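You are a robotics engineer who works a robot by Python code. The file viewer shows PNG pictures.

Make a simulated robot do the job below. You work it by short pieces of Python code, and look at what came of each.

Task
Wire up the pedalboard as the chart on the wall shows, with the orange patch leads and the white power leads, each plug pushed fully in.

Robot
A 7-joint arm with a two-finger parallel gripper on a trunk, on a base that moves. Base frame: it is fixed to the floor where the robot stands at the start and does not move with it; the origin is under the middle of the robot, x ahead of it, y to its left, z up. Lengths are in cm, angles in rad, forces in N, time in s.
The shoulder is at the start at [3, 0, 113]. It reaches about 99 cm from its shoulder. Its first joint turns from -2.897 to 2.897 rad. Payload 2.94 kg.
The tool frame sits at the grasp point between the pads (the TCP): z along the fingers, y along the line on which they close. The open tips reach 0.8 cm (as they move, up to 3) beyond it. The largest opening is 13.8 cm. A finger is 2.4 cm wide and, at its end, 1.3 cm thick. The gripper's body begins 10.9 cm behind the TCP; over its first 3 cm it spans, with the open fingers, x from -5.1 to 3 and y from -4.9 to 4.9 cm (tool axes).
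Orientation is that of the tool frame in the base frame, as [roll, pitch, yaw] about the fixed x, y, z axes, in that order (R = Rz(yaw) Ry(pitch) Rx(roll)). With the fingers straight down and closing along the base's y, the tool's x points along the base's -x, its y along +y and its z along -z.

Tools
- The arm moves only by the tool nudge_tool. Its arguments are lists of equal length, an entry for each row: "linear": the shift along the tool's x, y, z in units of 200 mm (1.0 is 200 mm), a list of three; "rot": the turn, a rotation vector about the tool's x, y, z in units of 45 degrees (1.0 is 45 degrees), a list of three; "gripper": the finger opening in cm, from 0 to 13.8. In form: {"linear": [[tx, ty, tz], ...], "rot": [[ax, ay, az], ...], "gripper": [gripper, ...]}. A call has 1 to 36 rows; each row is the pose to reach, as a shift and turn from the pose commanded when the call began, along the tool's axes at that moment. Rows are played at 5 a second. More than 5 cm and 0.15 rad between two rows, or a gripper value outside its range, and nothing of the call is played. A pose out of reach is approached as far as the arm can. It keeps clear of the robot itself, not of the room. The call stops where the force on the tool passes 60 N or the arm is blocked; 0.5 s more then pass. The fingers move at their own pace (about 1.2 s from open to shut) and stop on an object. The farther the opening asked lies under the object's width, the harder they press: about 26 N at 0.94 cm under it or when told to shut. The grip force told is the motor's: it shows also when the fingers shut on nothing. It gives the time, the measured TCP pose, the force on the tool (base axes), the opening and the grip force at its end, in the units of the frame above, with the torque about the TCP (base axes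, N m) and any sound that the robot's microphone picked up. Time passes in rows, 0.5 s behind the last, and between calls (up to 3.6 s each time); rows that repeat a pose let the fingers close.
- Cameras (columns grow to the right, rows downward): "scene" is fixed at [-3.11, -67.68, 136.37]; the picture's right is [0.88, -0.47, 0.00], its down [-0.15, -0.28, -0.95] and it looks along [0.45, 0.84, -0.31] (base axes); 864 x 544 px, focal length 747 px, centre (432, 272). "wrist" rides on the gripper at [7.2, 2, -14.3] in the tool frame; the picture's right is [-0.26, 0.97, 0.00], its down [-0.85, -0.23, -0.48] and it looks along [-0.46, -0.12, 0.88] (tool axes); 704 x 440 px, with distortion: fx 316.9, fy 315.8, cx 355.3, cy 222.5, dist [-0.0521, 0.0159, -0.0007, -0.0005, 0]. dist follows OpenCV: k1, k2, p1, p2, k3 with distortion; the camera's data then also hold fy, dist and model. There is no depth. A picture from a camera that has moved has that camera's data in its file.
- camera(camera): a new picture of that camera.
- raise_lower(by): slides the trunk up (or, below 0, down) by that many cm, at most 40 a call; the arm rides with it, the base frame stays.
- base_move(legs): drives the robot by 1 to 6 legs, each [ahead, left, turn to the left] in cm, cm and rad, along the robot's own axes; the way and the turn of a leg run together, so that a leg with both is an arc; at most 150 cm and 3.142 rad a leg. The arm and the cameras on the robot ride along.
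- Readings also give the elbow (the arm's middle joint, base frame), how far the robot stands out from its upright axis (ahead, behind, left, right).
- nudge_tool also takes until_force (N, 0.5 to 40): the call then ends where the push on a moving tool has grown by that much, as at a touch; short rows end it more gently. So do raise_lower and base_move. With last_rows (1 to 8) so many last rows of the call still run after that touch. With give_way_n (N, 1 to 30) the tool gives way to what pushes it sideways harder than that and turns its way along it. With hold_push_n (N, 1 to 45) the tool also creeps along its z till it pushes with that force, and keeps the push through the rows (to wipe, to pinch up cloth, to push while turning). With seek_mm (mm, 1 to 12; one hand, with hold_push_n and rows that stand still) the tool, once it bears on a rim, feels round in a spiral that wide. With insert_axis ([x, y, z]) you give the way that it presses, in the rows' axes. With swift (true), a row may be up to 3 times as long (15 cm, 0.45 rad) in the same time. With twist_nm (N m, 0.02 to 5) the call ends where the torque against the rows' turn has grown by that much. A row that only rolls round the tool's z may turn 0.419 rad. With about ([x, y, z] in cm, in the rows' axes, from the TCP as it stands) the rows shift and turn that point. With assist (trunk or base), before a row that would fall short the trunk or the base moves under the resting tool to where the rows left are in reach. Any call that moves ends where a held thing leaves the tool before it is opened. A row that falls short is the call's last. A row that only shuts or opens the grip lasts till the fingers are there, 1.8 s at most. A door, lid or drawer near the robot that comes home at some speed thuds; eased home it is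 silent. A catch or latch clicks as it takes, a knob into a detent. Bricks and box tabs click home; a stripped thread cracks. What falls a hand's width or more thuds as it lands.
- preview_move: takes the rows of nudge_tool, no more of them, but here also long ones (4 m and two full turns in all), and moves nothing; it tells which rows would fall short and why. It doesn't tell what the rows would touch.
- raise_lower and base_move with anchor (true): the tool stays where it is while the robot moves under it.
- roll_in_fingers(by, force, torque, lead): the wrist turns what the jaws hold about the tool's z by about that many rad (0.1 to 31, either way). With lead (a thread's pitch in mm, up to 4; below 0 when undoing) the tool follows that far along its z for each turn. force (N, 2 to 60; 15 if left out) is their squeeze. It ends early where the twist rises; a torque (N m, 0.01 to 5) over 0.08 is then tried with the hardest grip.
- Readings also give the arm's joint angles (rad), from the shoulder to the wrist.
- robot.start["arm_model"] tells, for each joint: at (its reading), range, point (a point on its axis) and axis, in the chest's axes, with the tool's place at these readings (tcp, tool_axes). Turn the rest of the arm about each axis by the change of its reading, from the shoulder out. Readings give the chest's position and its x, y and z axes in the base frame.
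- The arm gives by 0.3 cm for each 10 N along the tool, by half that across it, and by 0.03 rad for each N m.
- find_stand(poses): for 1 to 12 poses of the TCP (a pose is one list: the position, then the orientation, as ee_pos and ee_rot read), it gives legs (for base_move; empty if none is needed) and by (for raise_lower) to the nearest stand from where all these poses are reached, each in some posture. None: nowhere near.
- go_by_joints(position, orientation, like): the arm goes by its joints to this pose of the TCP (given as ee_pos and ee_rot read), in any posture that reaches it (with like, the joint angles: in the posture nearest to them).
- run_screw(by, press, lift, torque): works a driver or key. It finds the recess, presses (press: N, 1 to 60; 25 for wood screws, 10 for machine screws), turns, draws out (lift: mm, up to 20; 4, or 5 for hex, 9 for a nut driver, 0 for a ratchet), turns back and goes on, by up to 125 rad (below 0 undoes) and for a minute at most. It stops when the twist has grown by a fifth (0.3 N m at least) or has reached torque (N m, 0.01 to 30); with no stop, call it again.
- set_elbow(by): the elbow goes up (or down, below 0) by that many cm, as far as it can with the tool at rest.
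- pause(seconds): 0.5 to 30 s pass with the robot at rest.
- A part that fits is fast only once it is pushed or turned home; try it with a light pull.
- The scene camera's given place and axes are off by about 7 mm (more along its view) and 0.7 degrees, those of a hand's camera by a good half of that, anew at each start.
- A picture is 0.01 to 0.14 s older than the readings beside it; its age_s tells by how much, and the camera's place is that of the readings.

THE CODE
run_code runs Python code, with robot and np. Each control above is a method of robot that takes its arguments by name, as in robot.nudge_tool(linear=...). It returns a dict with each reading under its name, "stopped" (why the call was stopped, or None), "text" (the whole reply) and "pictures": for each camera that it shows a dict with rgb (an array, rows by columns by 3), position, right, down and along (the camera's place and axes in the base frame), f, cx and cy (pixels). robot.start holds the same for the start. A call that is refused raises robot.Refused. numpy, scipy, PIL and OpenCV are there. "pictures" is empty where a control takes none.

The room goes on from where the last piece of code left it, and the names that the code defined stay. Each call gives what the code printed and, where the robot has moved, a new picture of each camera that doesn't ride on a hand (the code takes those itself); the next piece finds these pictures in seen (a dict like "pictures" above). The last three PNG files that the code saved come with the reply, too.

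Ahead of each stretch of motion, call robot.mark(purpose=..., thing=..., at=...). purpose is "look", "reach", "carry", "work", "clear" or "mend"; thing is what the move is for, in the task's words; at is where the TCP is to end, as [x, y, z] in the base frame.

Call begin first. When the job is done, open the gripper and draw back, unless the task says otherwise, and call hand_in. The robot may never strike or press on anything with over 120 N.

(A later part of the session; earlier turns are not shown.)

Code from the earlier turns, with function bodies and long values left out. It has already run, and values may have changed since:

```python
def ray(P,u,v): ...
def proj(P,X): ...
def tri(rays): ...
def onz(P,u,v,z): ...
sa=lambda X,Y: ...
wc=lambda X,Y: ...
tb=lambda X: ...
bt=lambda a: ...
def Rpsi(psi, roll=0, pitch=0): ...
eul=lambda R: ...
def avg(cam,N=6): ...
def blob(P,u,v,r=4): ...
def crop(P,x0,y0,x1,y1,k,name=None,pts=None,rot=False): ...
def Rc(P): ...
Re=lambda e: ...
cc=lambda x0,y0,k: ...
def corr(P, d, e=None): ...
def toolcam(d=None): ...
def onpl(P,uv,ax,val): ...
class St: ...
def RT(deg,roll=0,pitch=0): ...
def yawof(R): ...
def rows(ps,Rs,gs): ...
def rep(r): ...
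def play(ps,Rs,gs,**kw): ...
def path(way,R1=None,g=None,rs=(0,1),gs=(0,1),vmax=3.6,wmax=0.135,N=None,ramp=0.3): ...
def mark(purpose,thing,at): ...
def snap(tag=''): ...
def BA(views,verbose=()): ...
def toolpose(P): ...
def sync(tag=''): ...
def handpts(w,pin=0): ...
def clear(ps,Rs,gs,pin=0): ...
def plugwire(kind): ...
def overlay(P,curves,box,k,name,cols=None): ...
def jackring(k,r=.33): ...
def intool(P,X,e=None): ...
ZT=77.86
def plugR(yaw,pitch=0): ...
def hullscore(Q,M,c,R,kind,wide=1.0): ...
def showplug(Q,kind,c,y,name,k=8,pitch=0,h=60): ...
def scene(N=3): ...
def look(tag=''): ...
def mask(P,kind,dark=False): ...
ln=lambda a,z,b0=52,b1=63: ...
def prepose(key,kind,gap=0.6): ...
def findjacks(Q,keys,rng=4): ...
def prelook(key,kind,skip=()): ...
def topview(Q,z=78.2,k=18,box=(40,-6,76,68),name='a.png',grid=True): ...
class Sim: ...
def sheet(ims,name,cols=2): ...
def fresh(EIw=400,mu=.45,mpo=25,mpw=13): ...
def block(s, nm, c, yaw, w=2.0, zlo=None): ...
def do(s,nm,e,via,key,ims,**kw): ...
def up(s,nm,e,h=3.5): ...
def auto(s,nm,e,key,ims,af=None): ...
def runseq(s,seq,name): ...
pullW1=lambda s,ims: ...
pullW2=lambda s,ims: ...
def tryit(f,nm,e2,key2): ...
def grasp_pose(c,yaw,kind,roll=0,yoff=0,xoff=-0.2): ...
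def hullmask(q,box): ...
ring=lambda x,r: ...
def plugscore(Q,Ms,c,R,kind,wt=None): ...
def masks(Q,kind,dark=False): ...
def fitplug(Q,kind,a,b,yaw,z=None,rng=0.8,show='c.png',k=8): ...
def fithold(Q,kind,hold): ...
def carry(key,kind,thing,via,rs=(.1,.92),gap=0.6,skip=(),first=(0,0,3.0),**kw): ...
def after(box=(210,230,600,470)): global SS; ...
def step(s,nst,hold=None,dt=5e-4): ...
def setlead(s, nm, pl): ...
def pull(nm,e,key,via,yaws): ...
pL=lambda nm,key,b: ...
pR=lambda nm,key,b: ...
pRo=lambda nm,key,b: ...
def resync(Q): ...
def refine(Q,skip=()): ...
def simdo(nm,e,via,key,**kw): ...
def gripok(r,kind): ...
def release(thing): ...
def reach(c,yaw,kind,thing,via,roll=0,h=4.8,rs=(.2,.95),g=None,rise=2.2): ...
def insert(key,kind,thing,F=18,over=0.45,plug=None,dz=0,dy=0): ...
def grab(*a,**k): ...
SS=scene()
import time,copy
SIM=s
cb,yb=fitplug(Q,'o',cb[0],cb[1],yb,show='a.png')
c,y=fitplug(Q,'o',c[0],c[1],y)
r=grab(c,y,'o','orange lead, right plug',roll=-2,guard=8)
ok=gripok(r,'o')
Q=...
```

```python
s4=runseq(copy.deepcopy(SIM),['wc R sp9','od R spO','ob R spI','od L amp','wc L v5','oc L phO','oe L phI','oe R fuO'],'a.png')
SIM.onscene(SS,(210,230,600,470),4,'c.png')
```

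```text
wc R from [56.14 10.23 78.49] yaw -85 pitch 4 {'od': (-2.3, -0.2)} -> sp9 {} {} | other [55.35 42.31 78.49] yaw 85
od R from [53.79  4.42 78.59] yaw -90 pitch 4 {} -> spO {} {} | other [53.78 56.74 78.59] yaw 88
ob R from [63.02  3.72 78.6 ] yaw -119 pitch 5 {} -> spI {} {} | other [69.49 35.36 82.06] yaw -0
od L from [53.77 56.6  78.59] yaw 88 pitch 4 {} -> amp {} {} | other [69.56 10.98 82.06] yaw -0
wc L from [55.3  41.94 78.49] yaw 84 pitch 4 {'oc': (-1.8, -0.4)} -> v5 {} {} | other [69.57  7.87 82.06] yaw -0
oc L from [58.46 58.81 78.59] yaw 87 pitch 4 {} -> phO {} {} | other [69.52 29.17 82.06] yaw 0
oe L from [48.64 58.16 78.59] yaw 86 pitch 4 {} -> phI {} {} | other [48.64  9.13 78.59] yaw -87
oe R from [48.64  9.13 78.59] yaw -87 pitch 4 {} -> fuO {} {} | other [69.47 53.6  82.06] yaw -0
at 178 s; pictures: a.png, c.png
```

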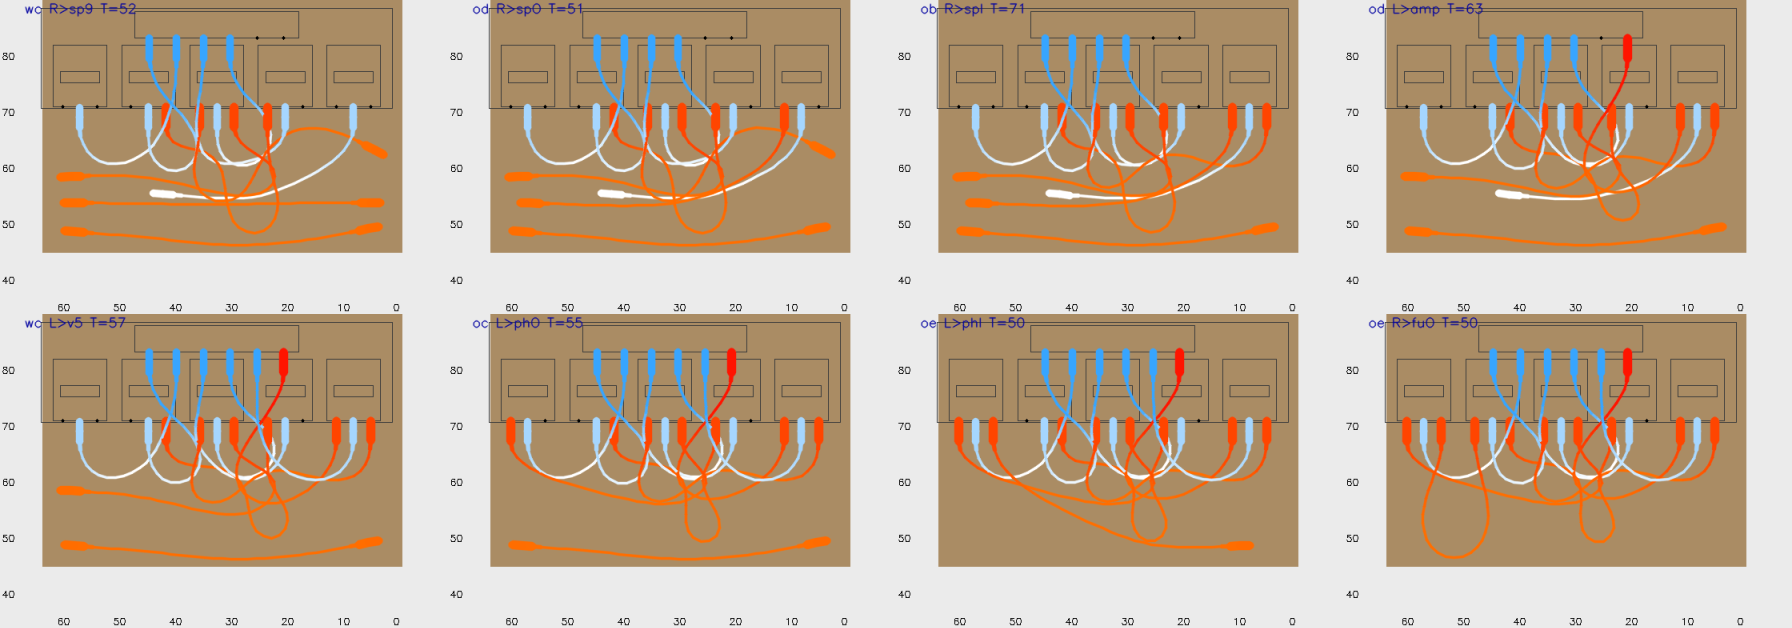

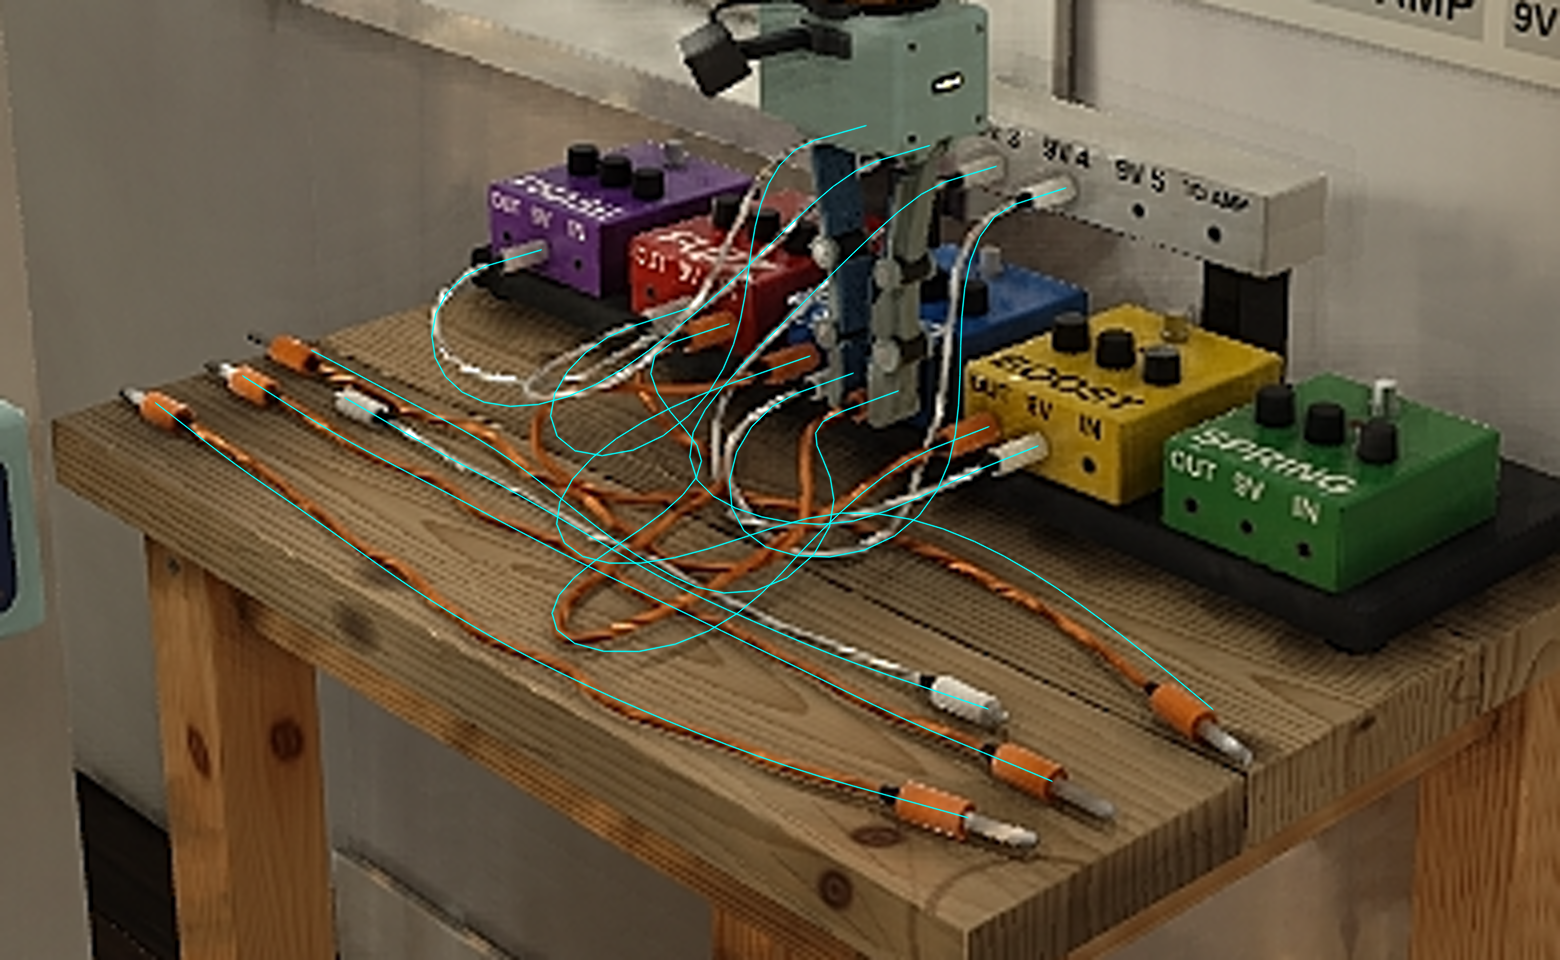

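```python
c,y=fitplug(SS,'w',56.1,10.2,-90,show=None);y=-90+(y+90)*.5
release('orange plug in ECHO IN')
Q=reach(c,y,'w','last white lead, right plug',[[64.5,26.5,90],[58.5,16,89.5]],roll=4,g=1.62,rise=2.8)
c,y=fitplug(Q,'w',c[0],c[1],y)
```

```text
plug [56.31 10.24 78.46] yaw -88.9 score 24
t 178.3 tcp [69.14 28.98 84.46] yaw 0.1 lean [0.06 0.09] err [-0.01 -0.17 -0.03] F [-0.06  0.54 -0.5 ] M [ 0.01  0.01 -0.01] w 1.93 0.0  
   ["joints allow a turn about the tool's z of: [3.665, -3.665]"]
rows 19 clear {'pedals': 0.23, 'knobs': 3.65, 'bar': 9.32}
t 182.6 tcp [56.48 10.53 86.04] yaw -89.6 lean [-4.04  0.03] err [-0.01  0.09  0.18] F [ 0.26 -0.18  0.  ] M [0.01 0.02 0.04] w 1.63 0.1  
   ["joints allow a turn about the tool's z of: [2.793, -5.061]"]
cam-cmd [-0.14  0.06  0.18] ee-cmd [-0.01  0.09  0.18]
jacks {'spO': 0.2, 'sp9': 0.1, 'spI': 0.2} shift [ 0.04 -0.06  0.03]
plug [56.12 10.23 78.46] yaw -91.1 score 263
at 183 s; pictures: scene, b.png, c.png
```

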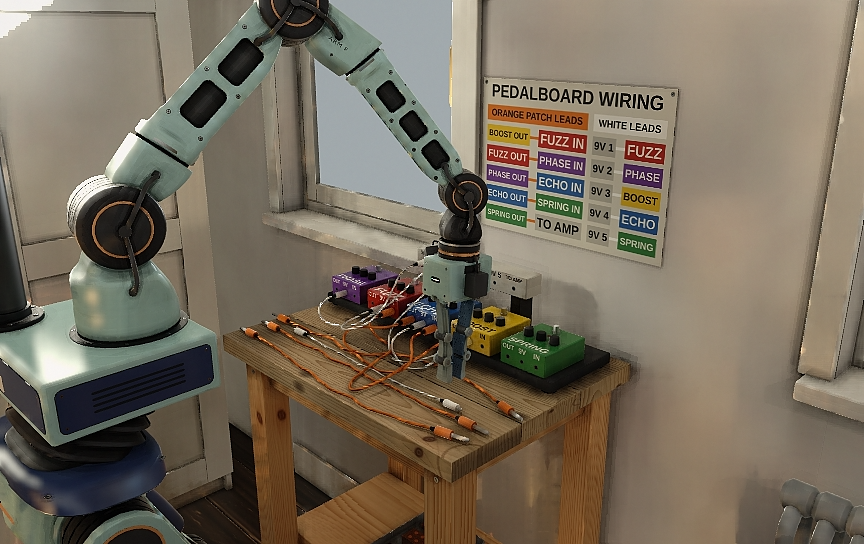

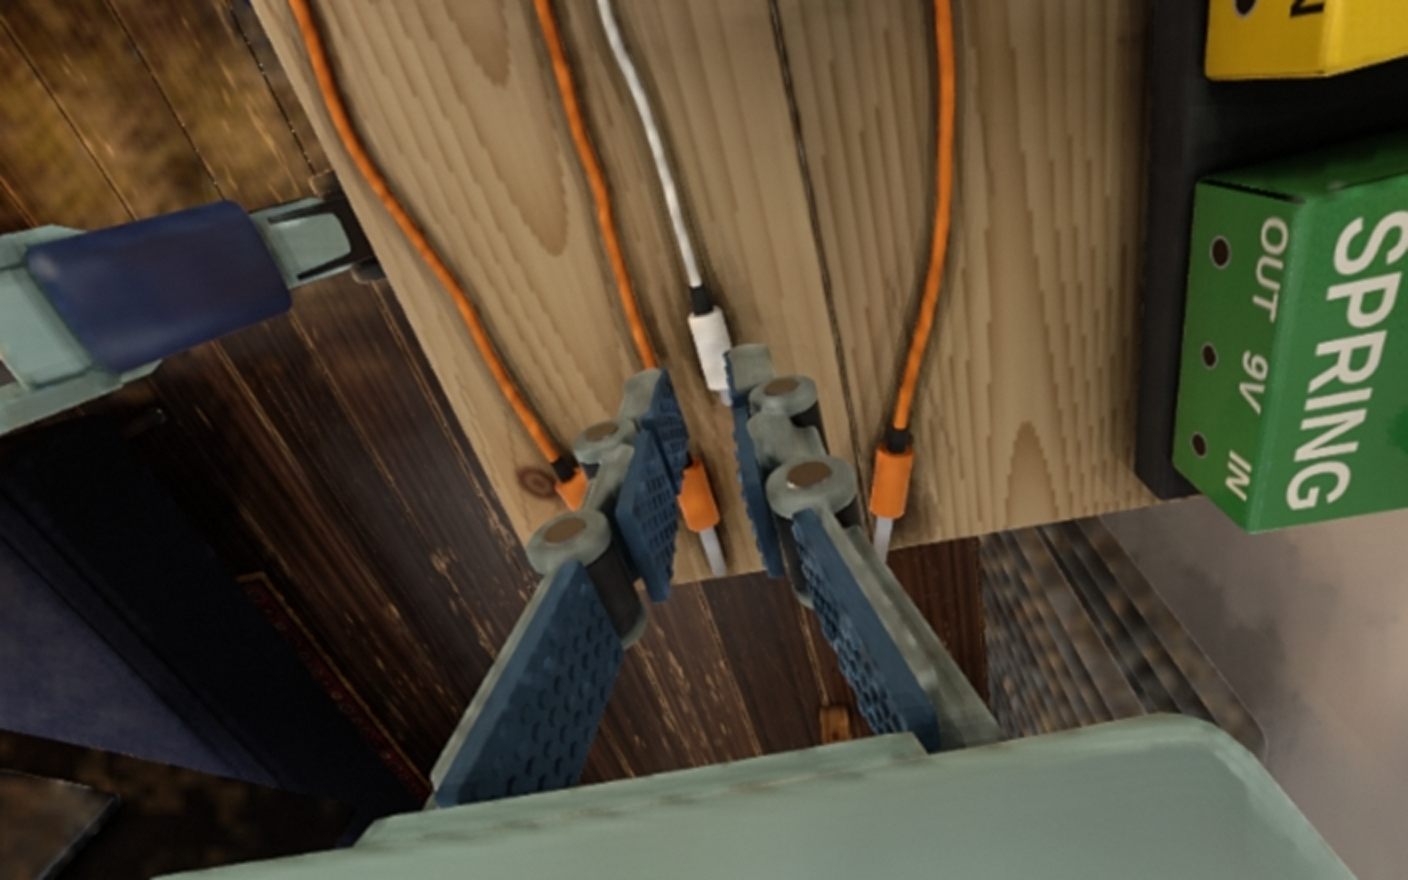

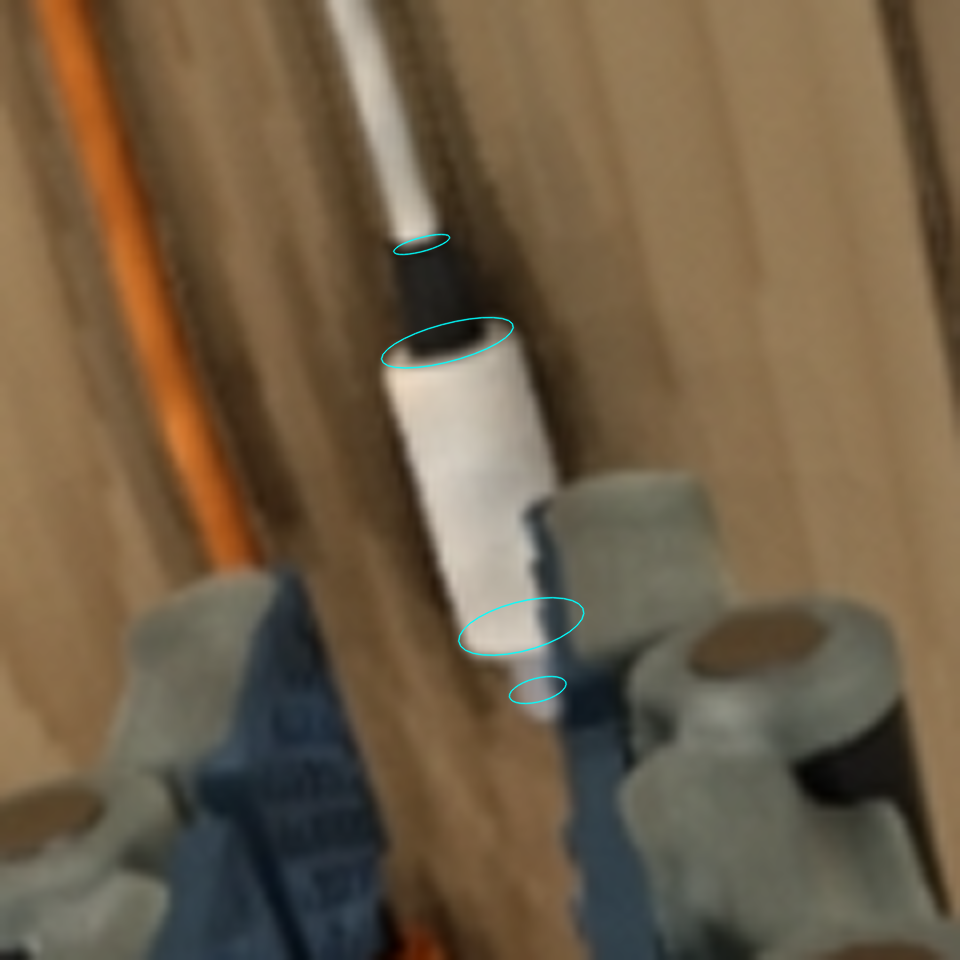

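```python
r=grab(c,y,'w','last white lead, right plug',roll=4,guard=8);ok=gripok(r,'w');print(ok)
if ok:
    via=[[62,8.5,83.6]]
    Q=carry('sp9','w','white plug to SPRING 9V',via,first=(0.3,0,3.0))
    im=simdo('wc','R',[up(SIM,'wc','R')]+via,'sp9')
```

```text
rows 5 clear {'pedals': 11.06, 'knobs': 13.19, 'bar': 21.45}
t 186.1 tcp [56.34 10.57 80.94] yaw -91.1 lean [-4.27  0.14] err [ 0.03  0.14 -0.12] F [-0.74  0.72 -0.2 ] M [-0.   -0.01  0.06] w 1.18 25.5  
   ['mean force: [0.09, -0.02, 0.4]', "joints allow a turn about the tool's z of: [2.618, -5.061]"]
hold [-0.2   0.    2.56]
True
rows 17 clear {'pedals': 0.33, 'knobs': 3.93, 'bar': 11.58}
t 189.8 tcp [67.96  7.88 84.52] yaw -0.1 lean [ 0.17 -0.03] err [ 0.14  0.01 -0.11] F [ 0.02 -0.32 -0.9 ] M [0.   0.01 0.01] w 1.18 26.3  
   ["joints allow a turn about the tool's z of: [4.014, -3.142]"]
cam-cmd [ 0.12  0.07 -0.17] ee-cmd [ 0.14  0.01 -0.11]
jacks {'boI': 0.1} shift [-0.02 -0.01 -0.02]
jack in tool [-3.07 -0.01  2.45] hold [-0.2   0.    2.56] seen [-0.19  0.01  2.56]
wc R from [56.14 10.23 78.49] yaw -85 pitch 4 {'od': (-2.3, -0.2)} -> sp9 {} {} | other [55.32 42.32 78.49] yaw 85
at 190 s; pictures: scene, a.png, c.png, b.png
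```

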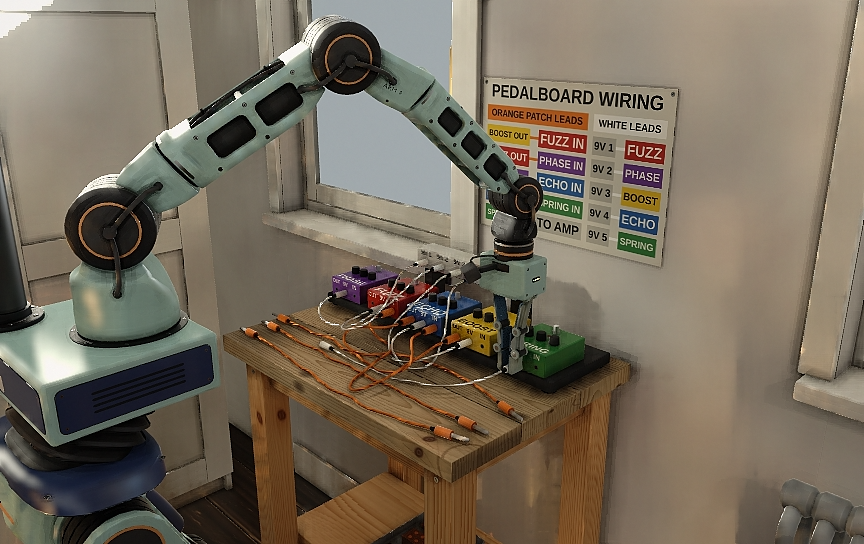

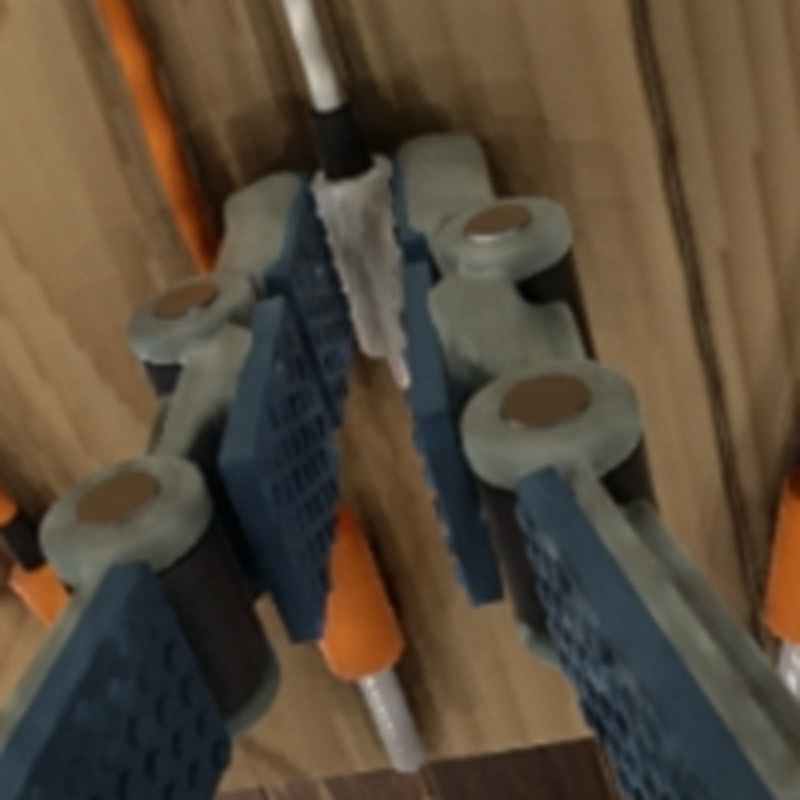

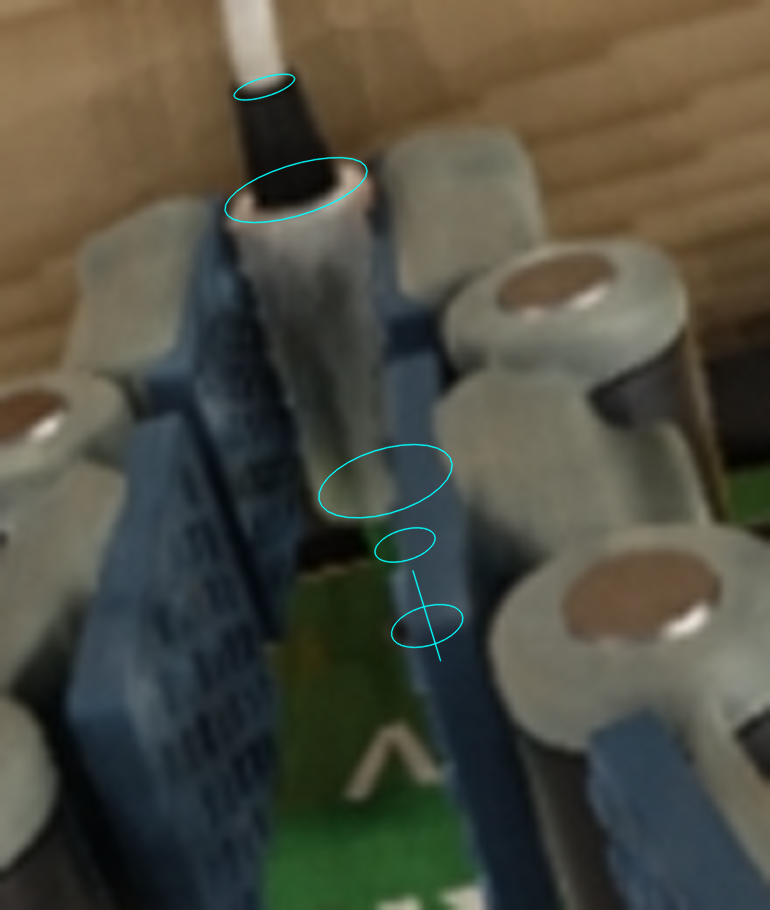

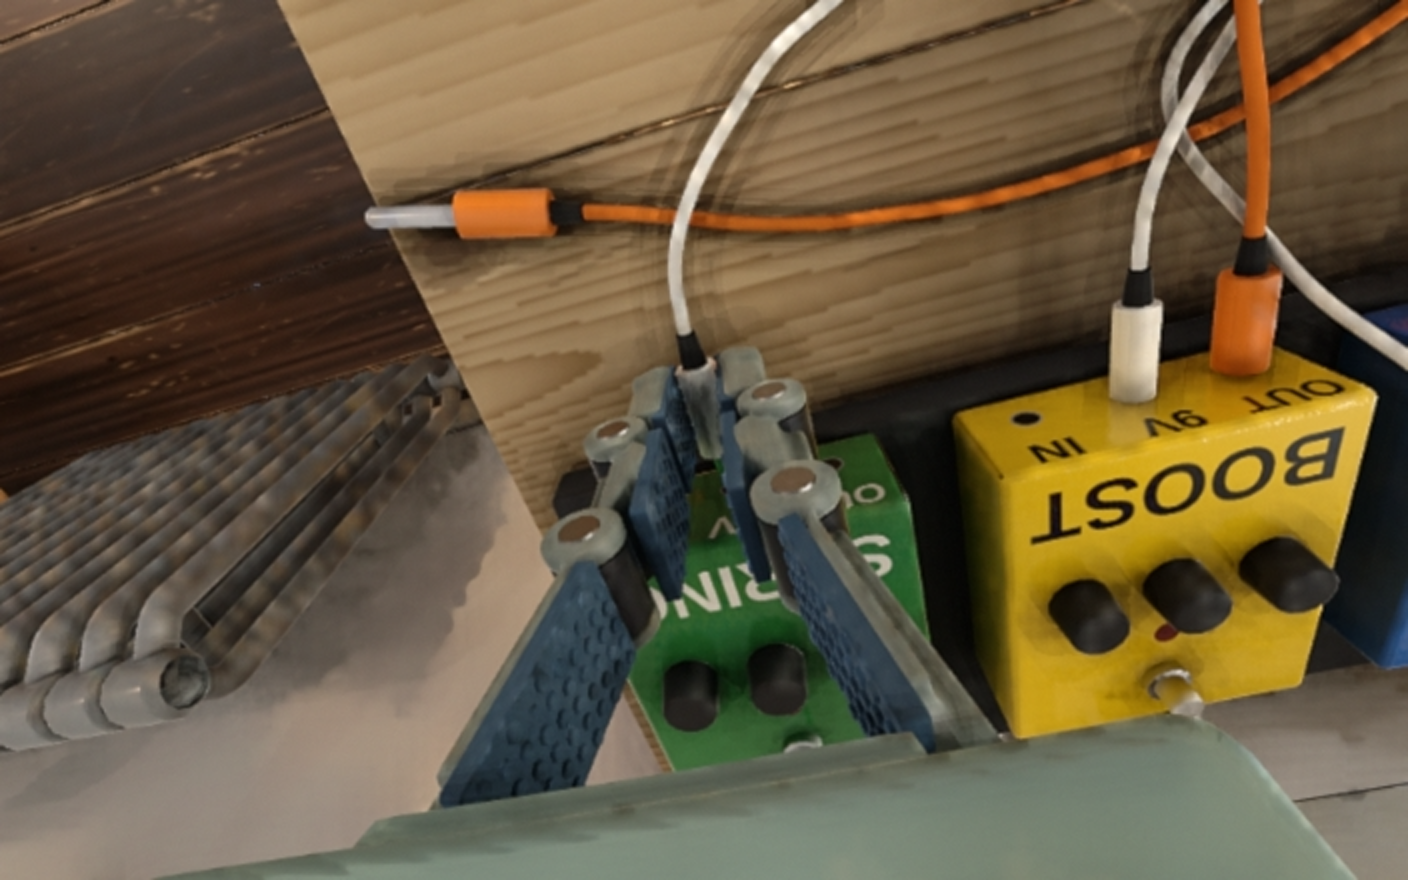

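```python
print(insert('sp9','w','white plug into SPRING 9V')); after()
```

```text
travel 1.45 gap 0.50 side [ 0.   -0.02  0.12]
t 191.4 tcp [69.44  7.83 84.6 ] yaw 0.4 lean [-0.75  0.26] err [-0.34 -0.04 -0.03] F [-6.93  0.44 -0.1 ] M [ 0.02  0.12 -0.02] w 1.18 25.9  
   ["joints allow a turn about the tool's z of: [4.014, -3.142]", 'heard: snap']
past home by 0.11
t 192.0 tcp [69.4   7.84 84.57] yaw 0.3 lean [0.11 0.21] err [ 0.24 -0.03 -0.06] F [ 2.45 -1.29 -1.  ] M [-0.04 -0.05 -0.07] w 1.18 25.7  
   ["joints allow a turn about the tool's z of: [4.014, -3.142]"]
True
at 192 s; pictures: scene, c.png, a.png, b.png
```

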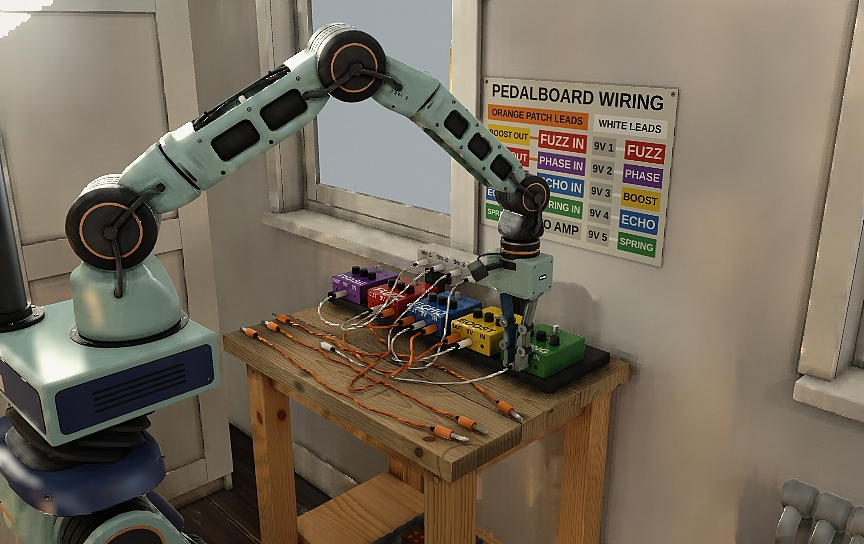

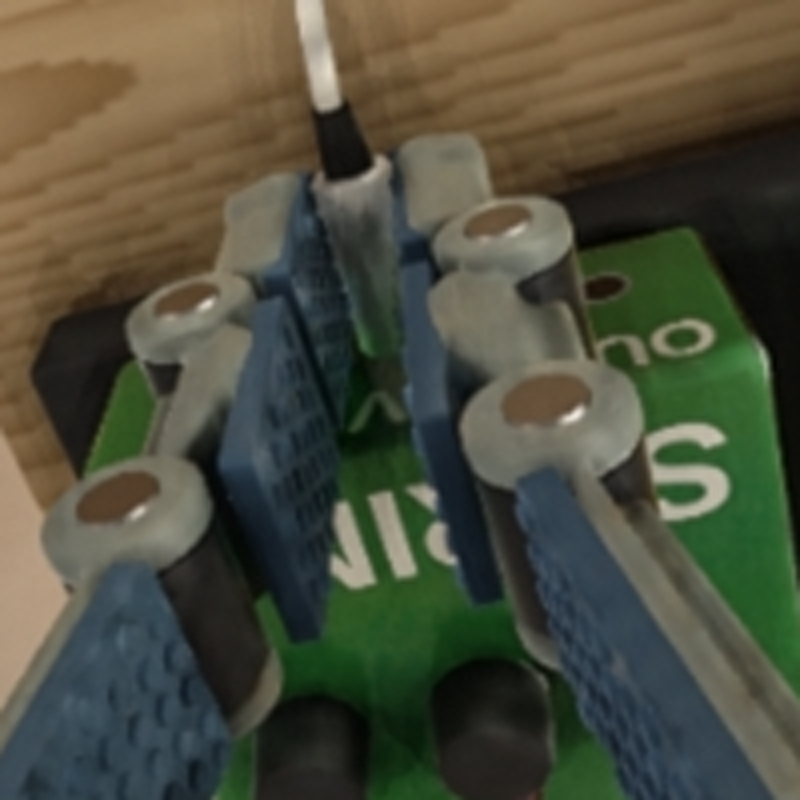

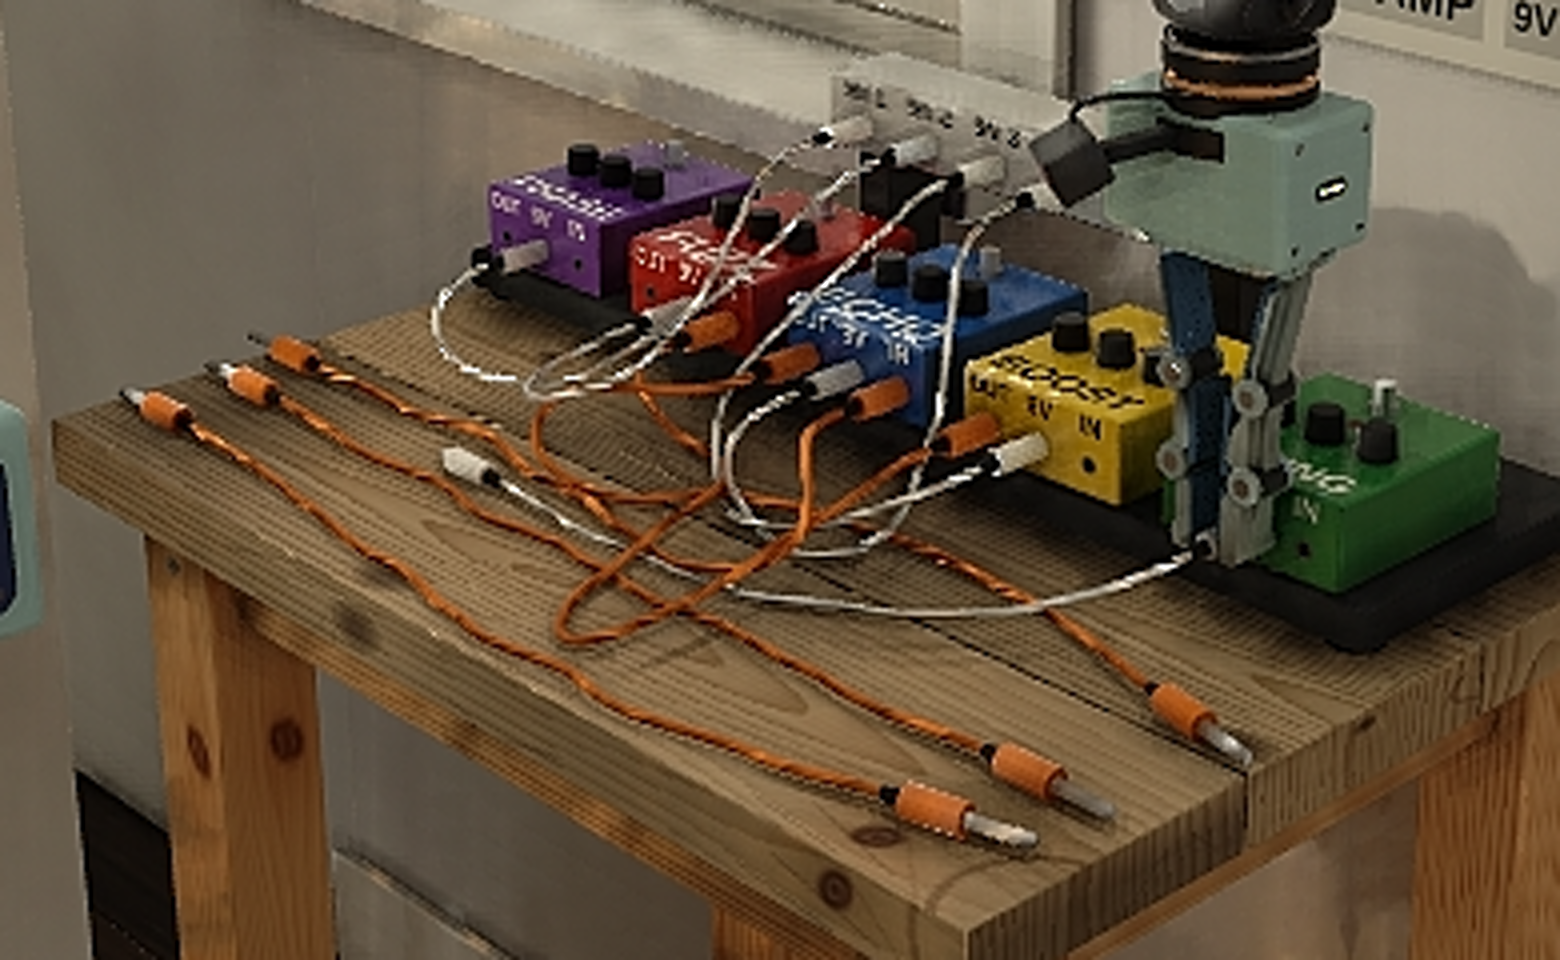

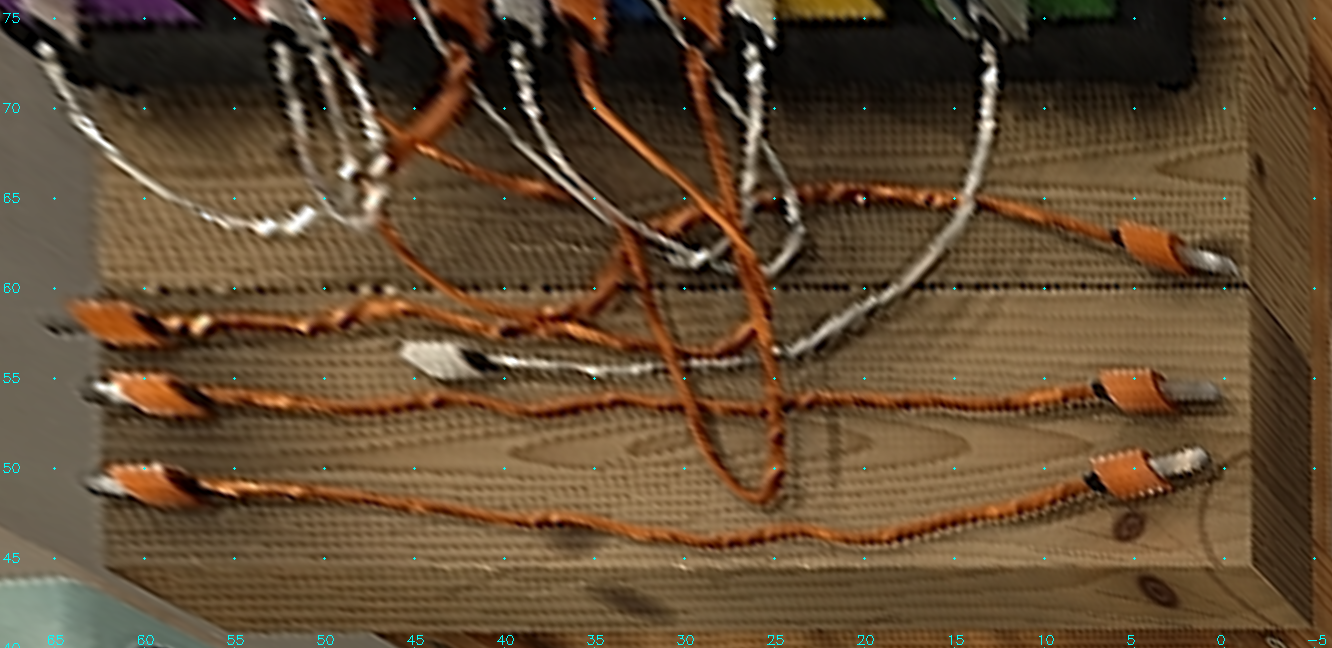

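```python
c=np.array([53.8,4.3,ZT+.7]);y=-90
release('white plug in SPRING 9V')
Q=reach(c,y,'o','orange lead for the amp, right plug',[[62,6.2,88.8]],roll=0,rise=2.4)
c,y=fitplug(Q,'o',c[0],c[1],y)
```

```text
t 192.5 tcp [69.18  7.89 84.7 ] yaw 0.3 lean [0.11 0.21] err [-0.1   0.07  0.07] F [0.18 0.68 0.4 ] M [-0.02  0.01 -0.02] w 1.96 0.0  
   ["joints allow a turn about the tool's z of: [4.014, -3.142]"]
rows 19 clear {'pedals': 0.22, 'knobs': 3.52, 'bar': 10.39}
t 196.7 tcp [53.76  4.46 85.89] yaw -89.9 lean [-0.03  0.06] err [-0.04 -0.04  0.12] F [ 0.83 -0.75  0.4 ] M [-0.    0.02  0.02] w 1.96 0.0  
   ["joints allow a turn about the tool's z of: [2.793, -4.887]"]
cam-cmd [-0.26 -0.01  0.03] ee-cmd [-0.04 -0.04  0.12]
jacks {'spI': 0.1} shift [0.04 0.02 0.02]
plug [53.66  4.32 78.56] yaw -91.2 score 383
at 197 s; pictures: scene, b.png, c.png
```

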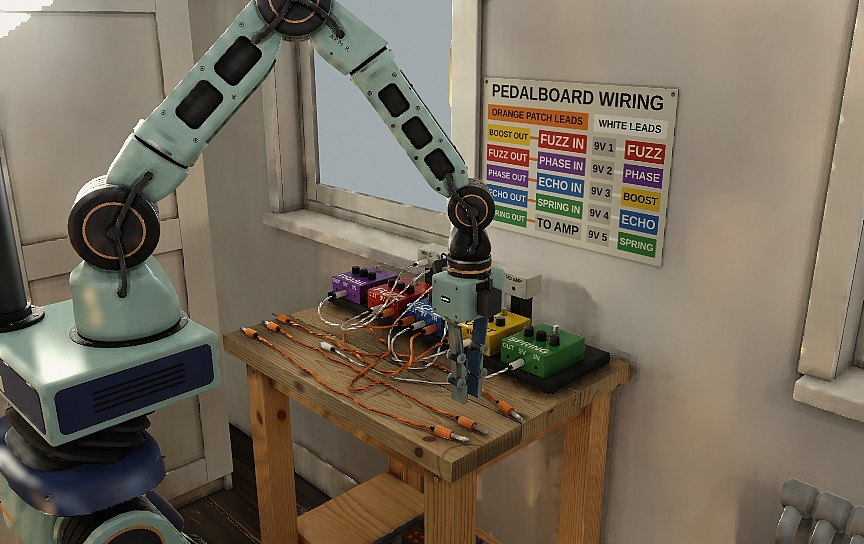

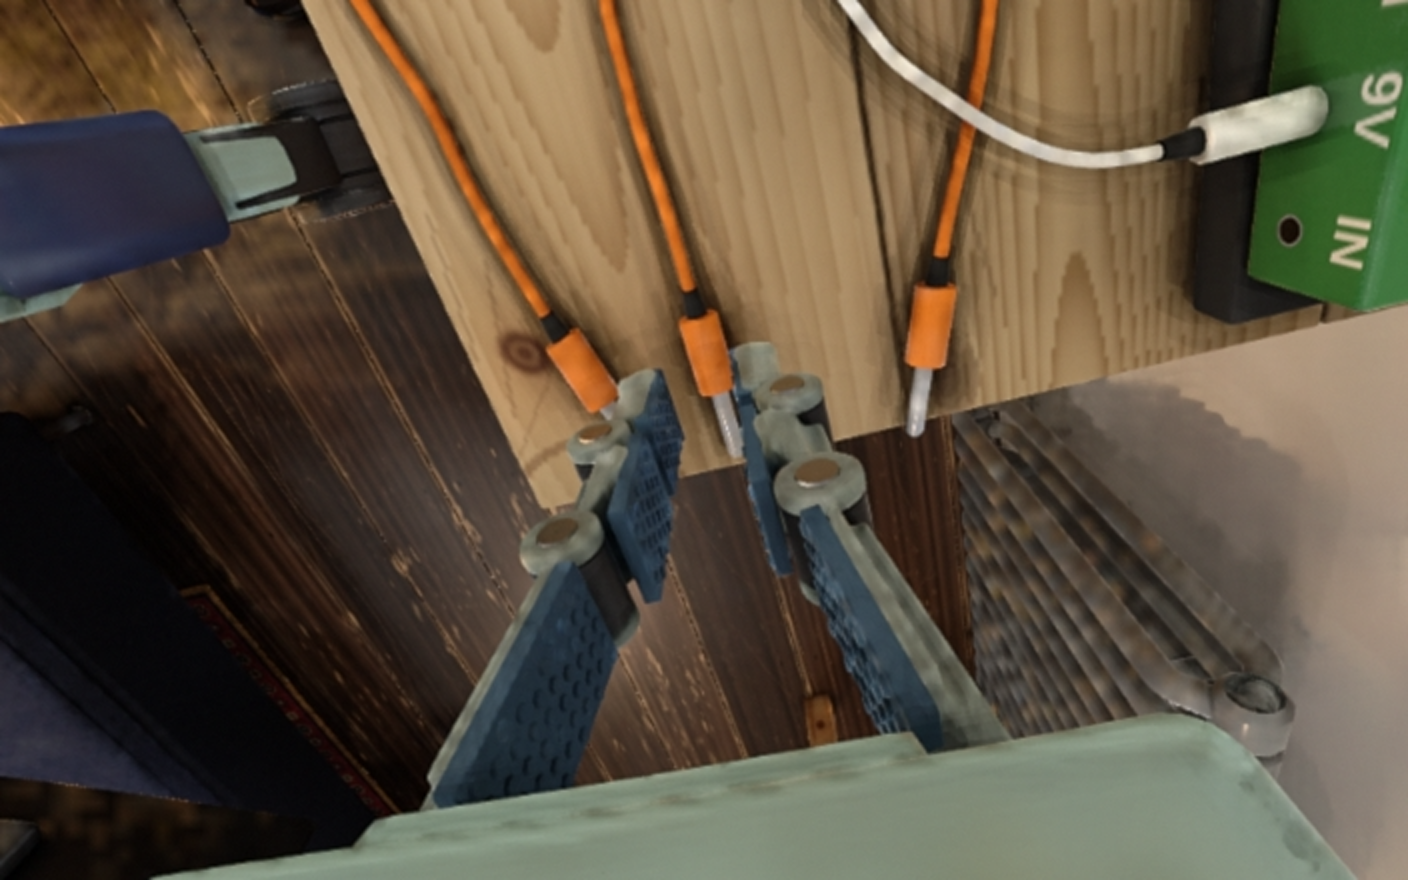

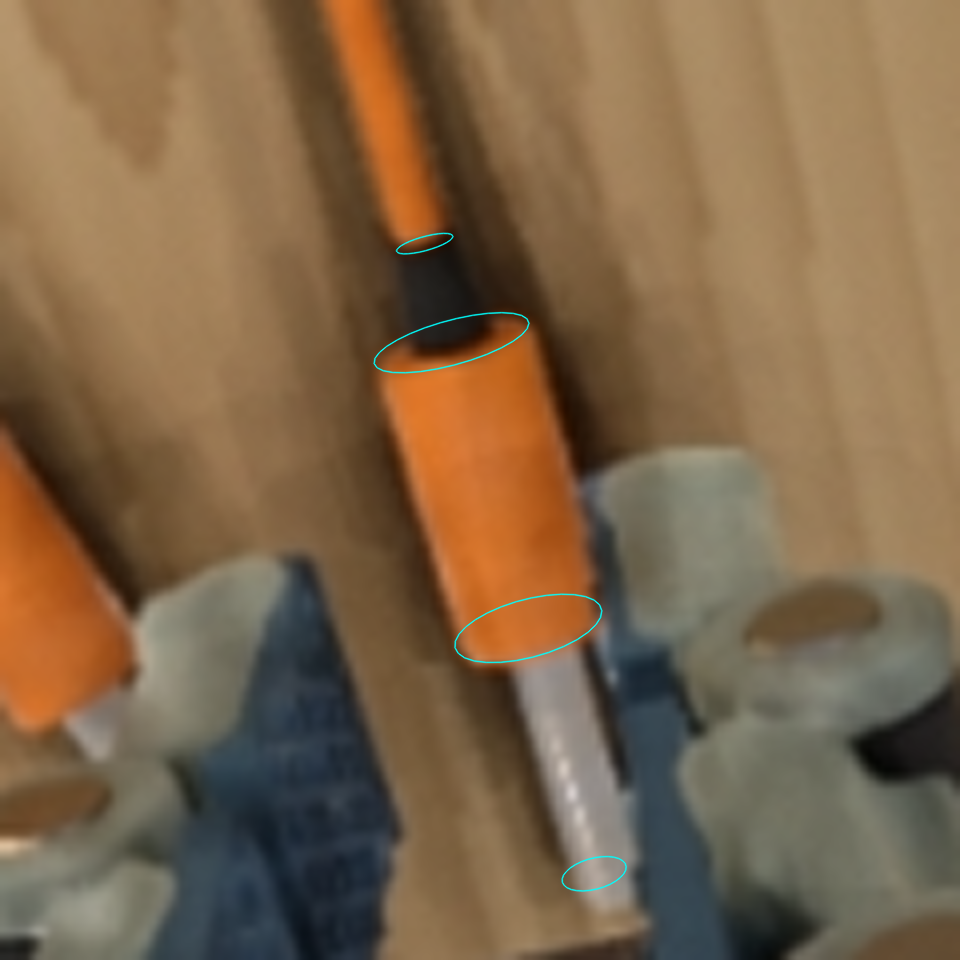

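```python
r=grab(c,y,'o','orange lead for the amp, right plug',guard=8);ok=gripok(r,'o');print(ok)
if ok:
    via=[[58.5,8.8,85],[63.8,11.1,84.2]]
    Q=carry('spO','o','orange plug to SPRING OUT',via,first=(0.2,0.2,3.0),rs=(.08,.85))
    im=simdo('od','R',[up(SIM,'od','R')]+via,'spO')
```

```text
rows 5 clear {'pedals': 13.89, 'knobs': 16.47, 'bar': 26.42}
t 200.2 tcp [53.65  4.54 80.92] yaw -91.3 lean [-0.09  0.23] err [-0.02  0.02 -0.05] F [ 0.32  0.43 -0.5 ] M [ 0.   -0.02  0.03] w 1.4 23.6  
   ['mean force: [0.1, -0.01, -0.25]', "joints allow a turn about the tool's z of: [2.793, -4.887]"]
hold [-0.2   0.    2.41]
True
rows 19 clear {'pedals': 0.34, 'knobs': 3.94, 'bar': 12.62}
t 204.3 tcp [65.9  11.01 84.45] yaw -0.1 lean [0.   0.09] err [ 0.13  0.03 -0.02] F [ 0.37  0.21 -0.2 ] M [-0.02 -0.    0.  ] w 1.4 23.7  
   ["joints allow a turn about the tool's z of: [4.014, -3.316]"]
cam-cmd [0.02 0.13 0.  ] ee-cmd [ 0.13  0.03 -0.02]
jacks {'boI': 0.1} shift [-0.01 -0.04 -0.01]
jack in tool [-5.16 -0.01  2.38] hold [-0.2   0.    2.41] seen [-0.21  0.01  2.41]
od R from [53.79  4.42 78.59] yaw -90 pitch 4 {} -> spO {} {} | other [53.78 56.74 78.59] yaw 88
at 204 s; pictures: scene, a.png, c.png, b.png
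```

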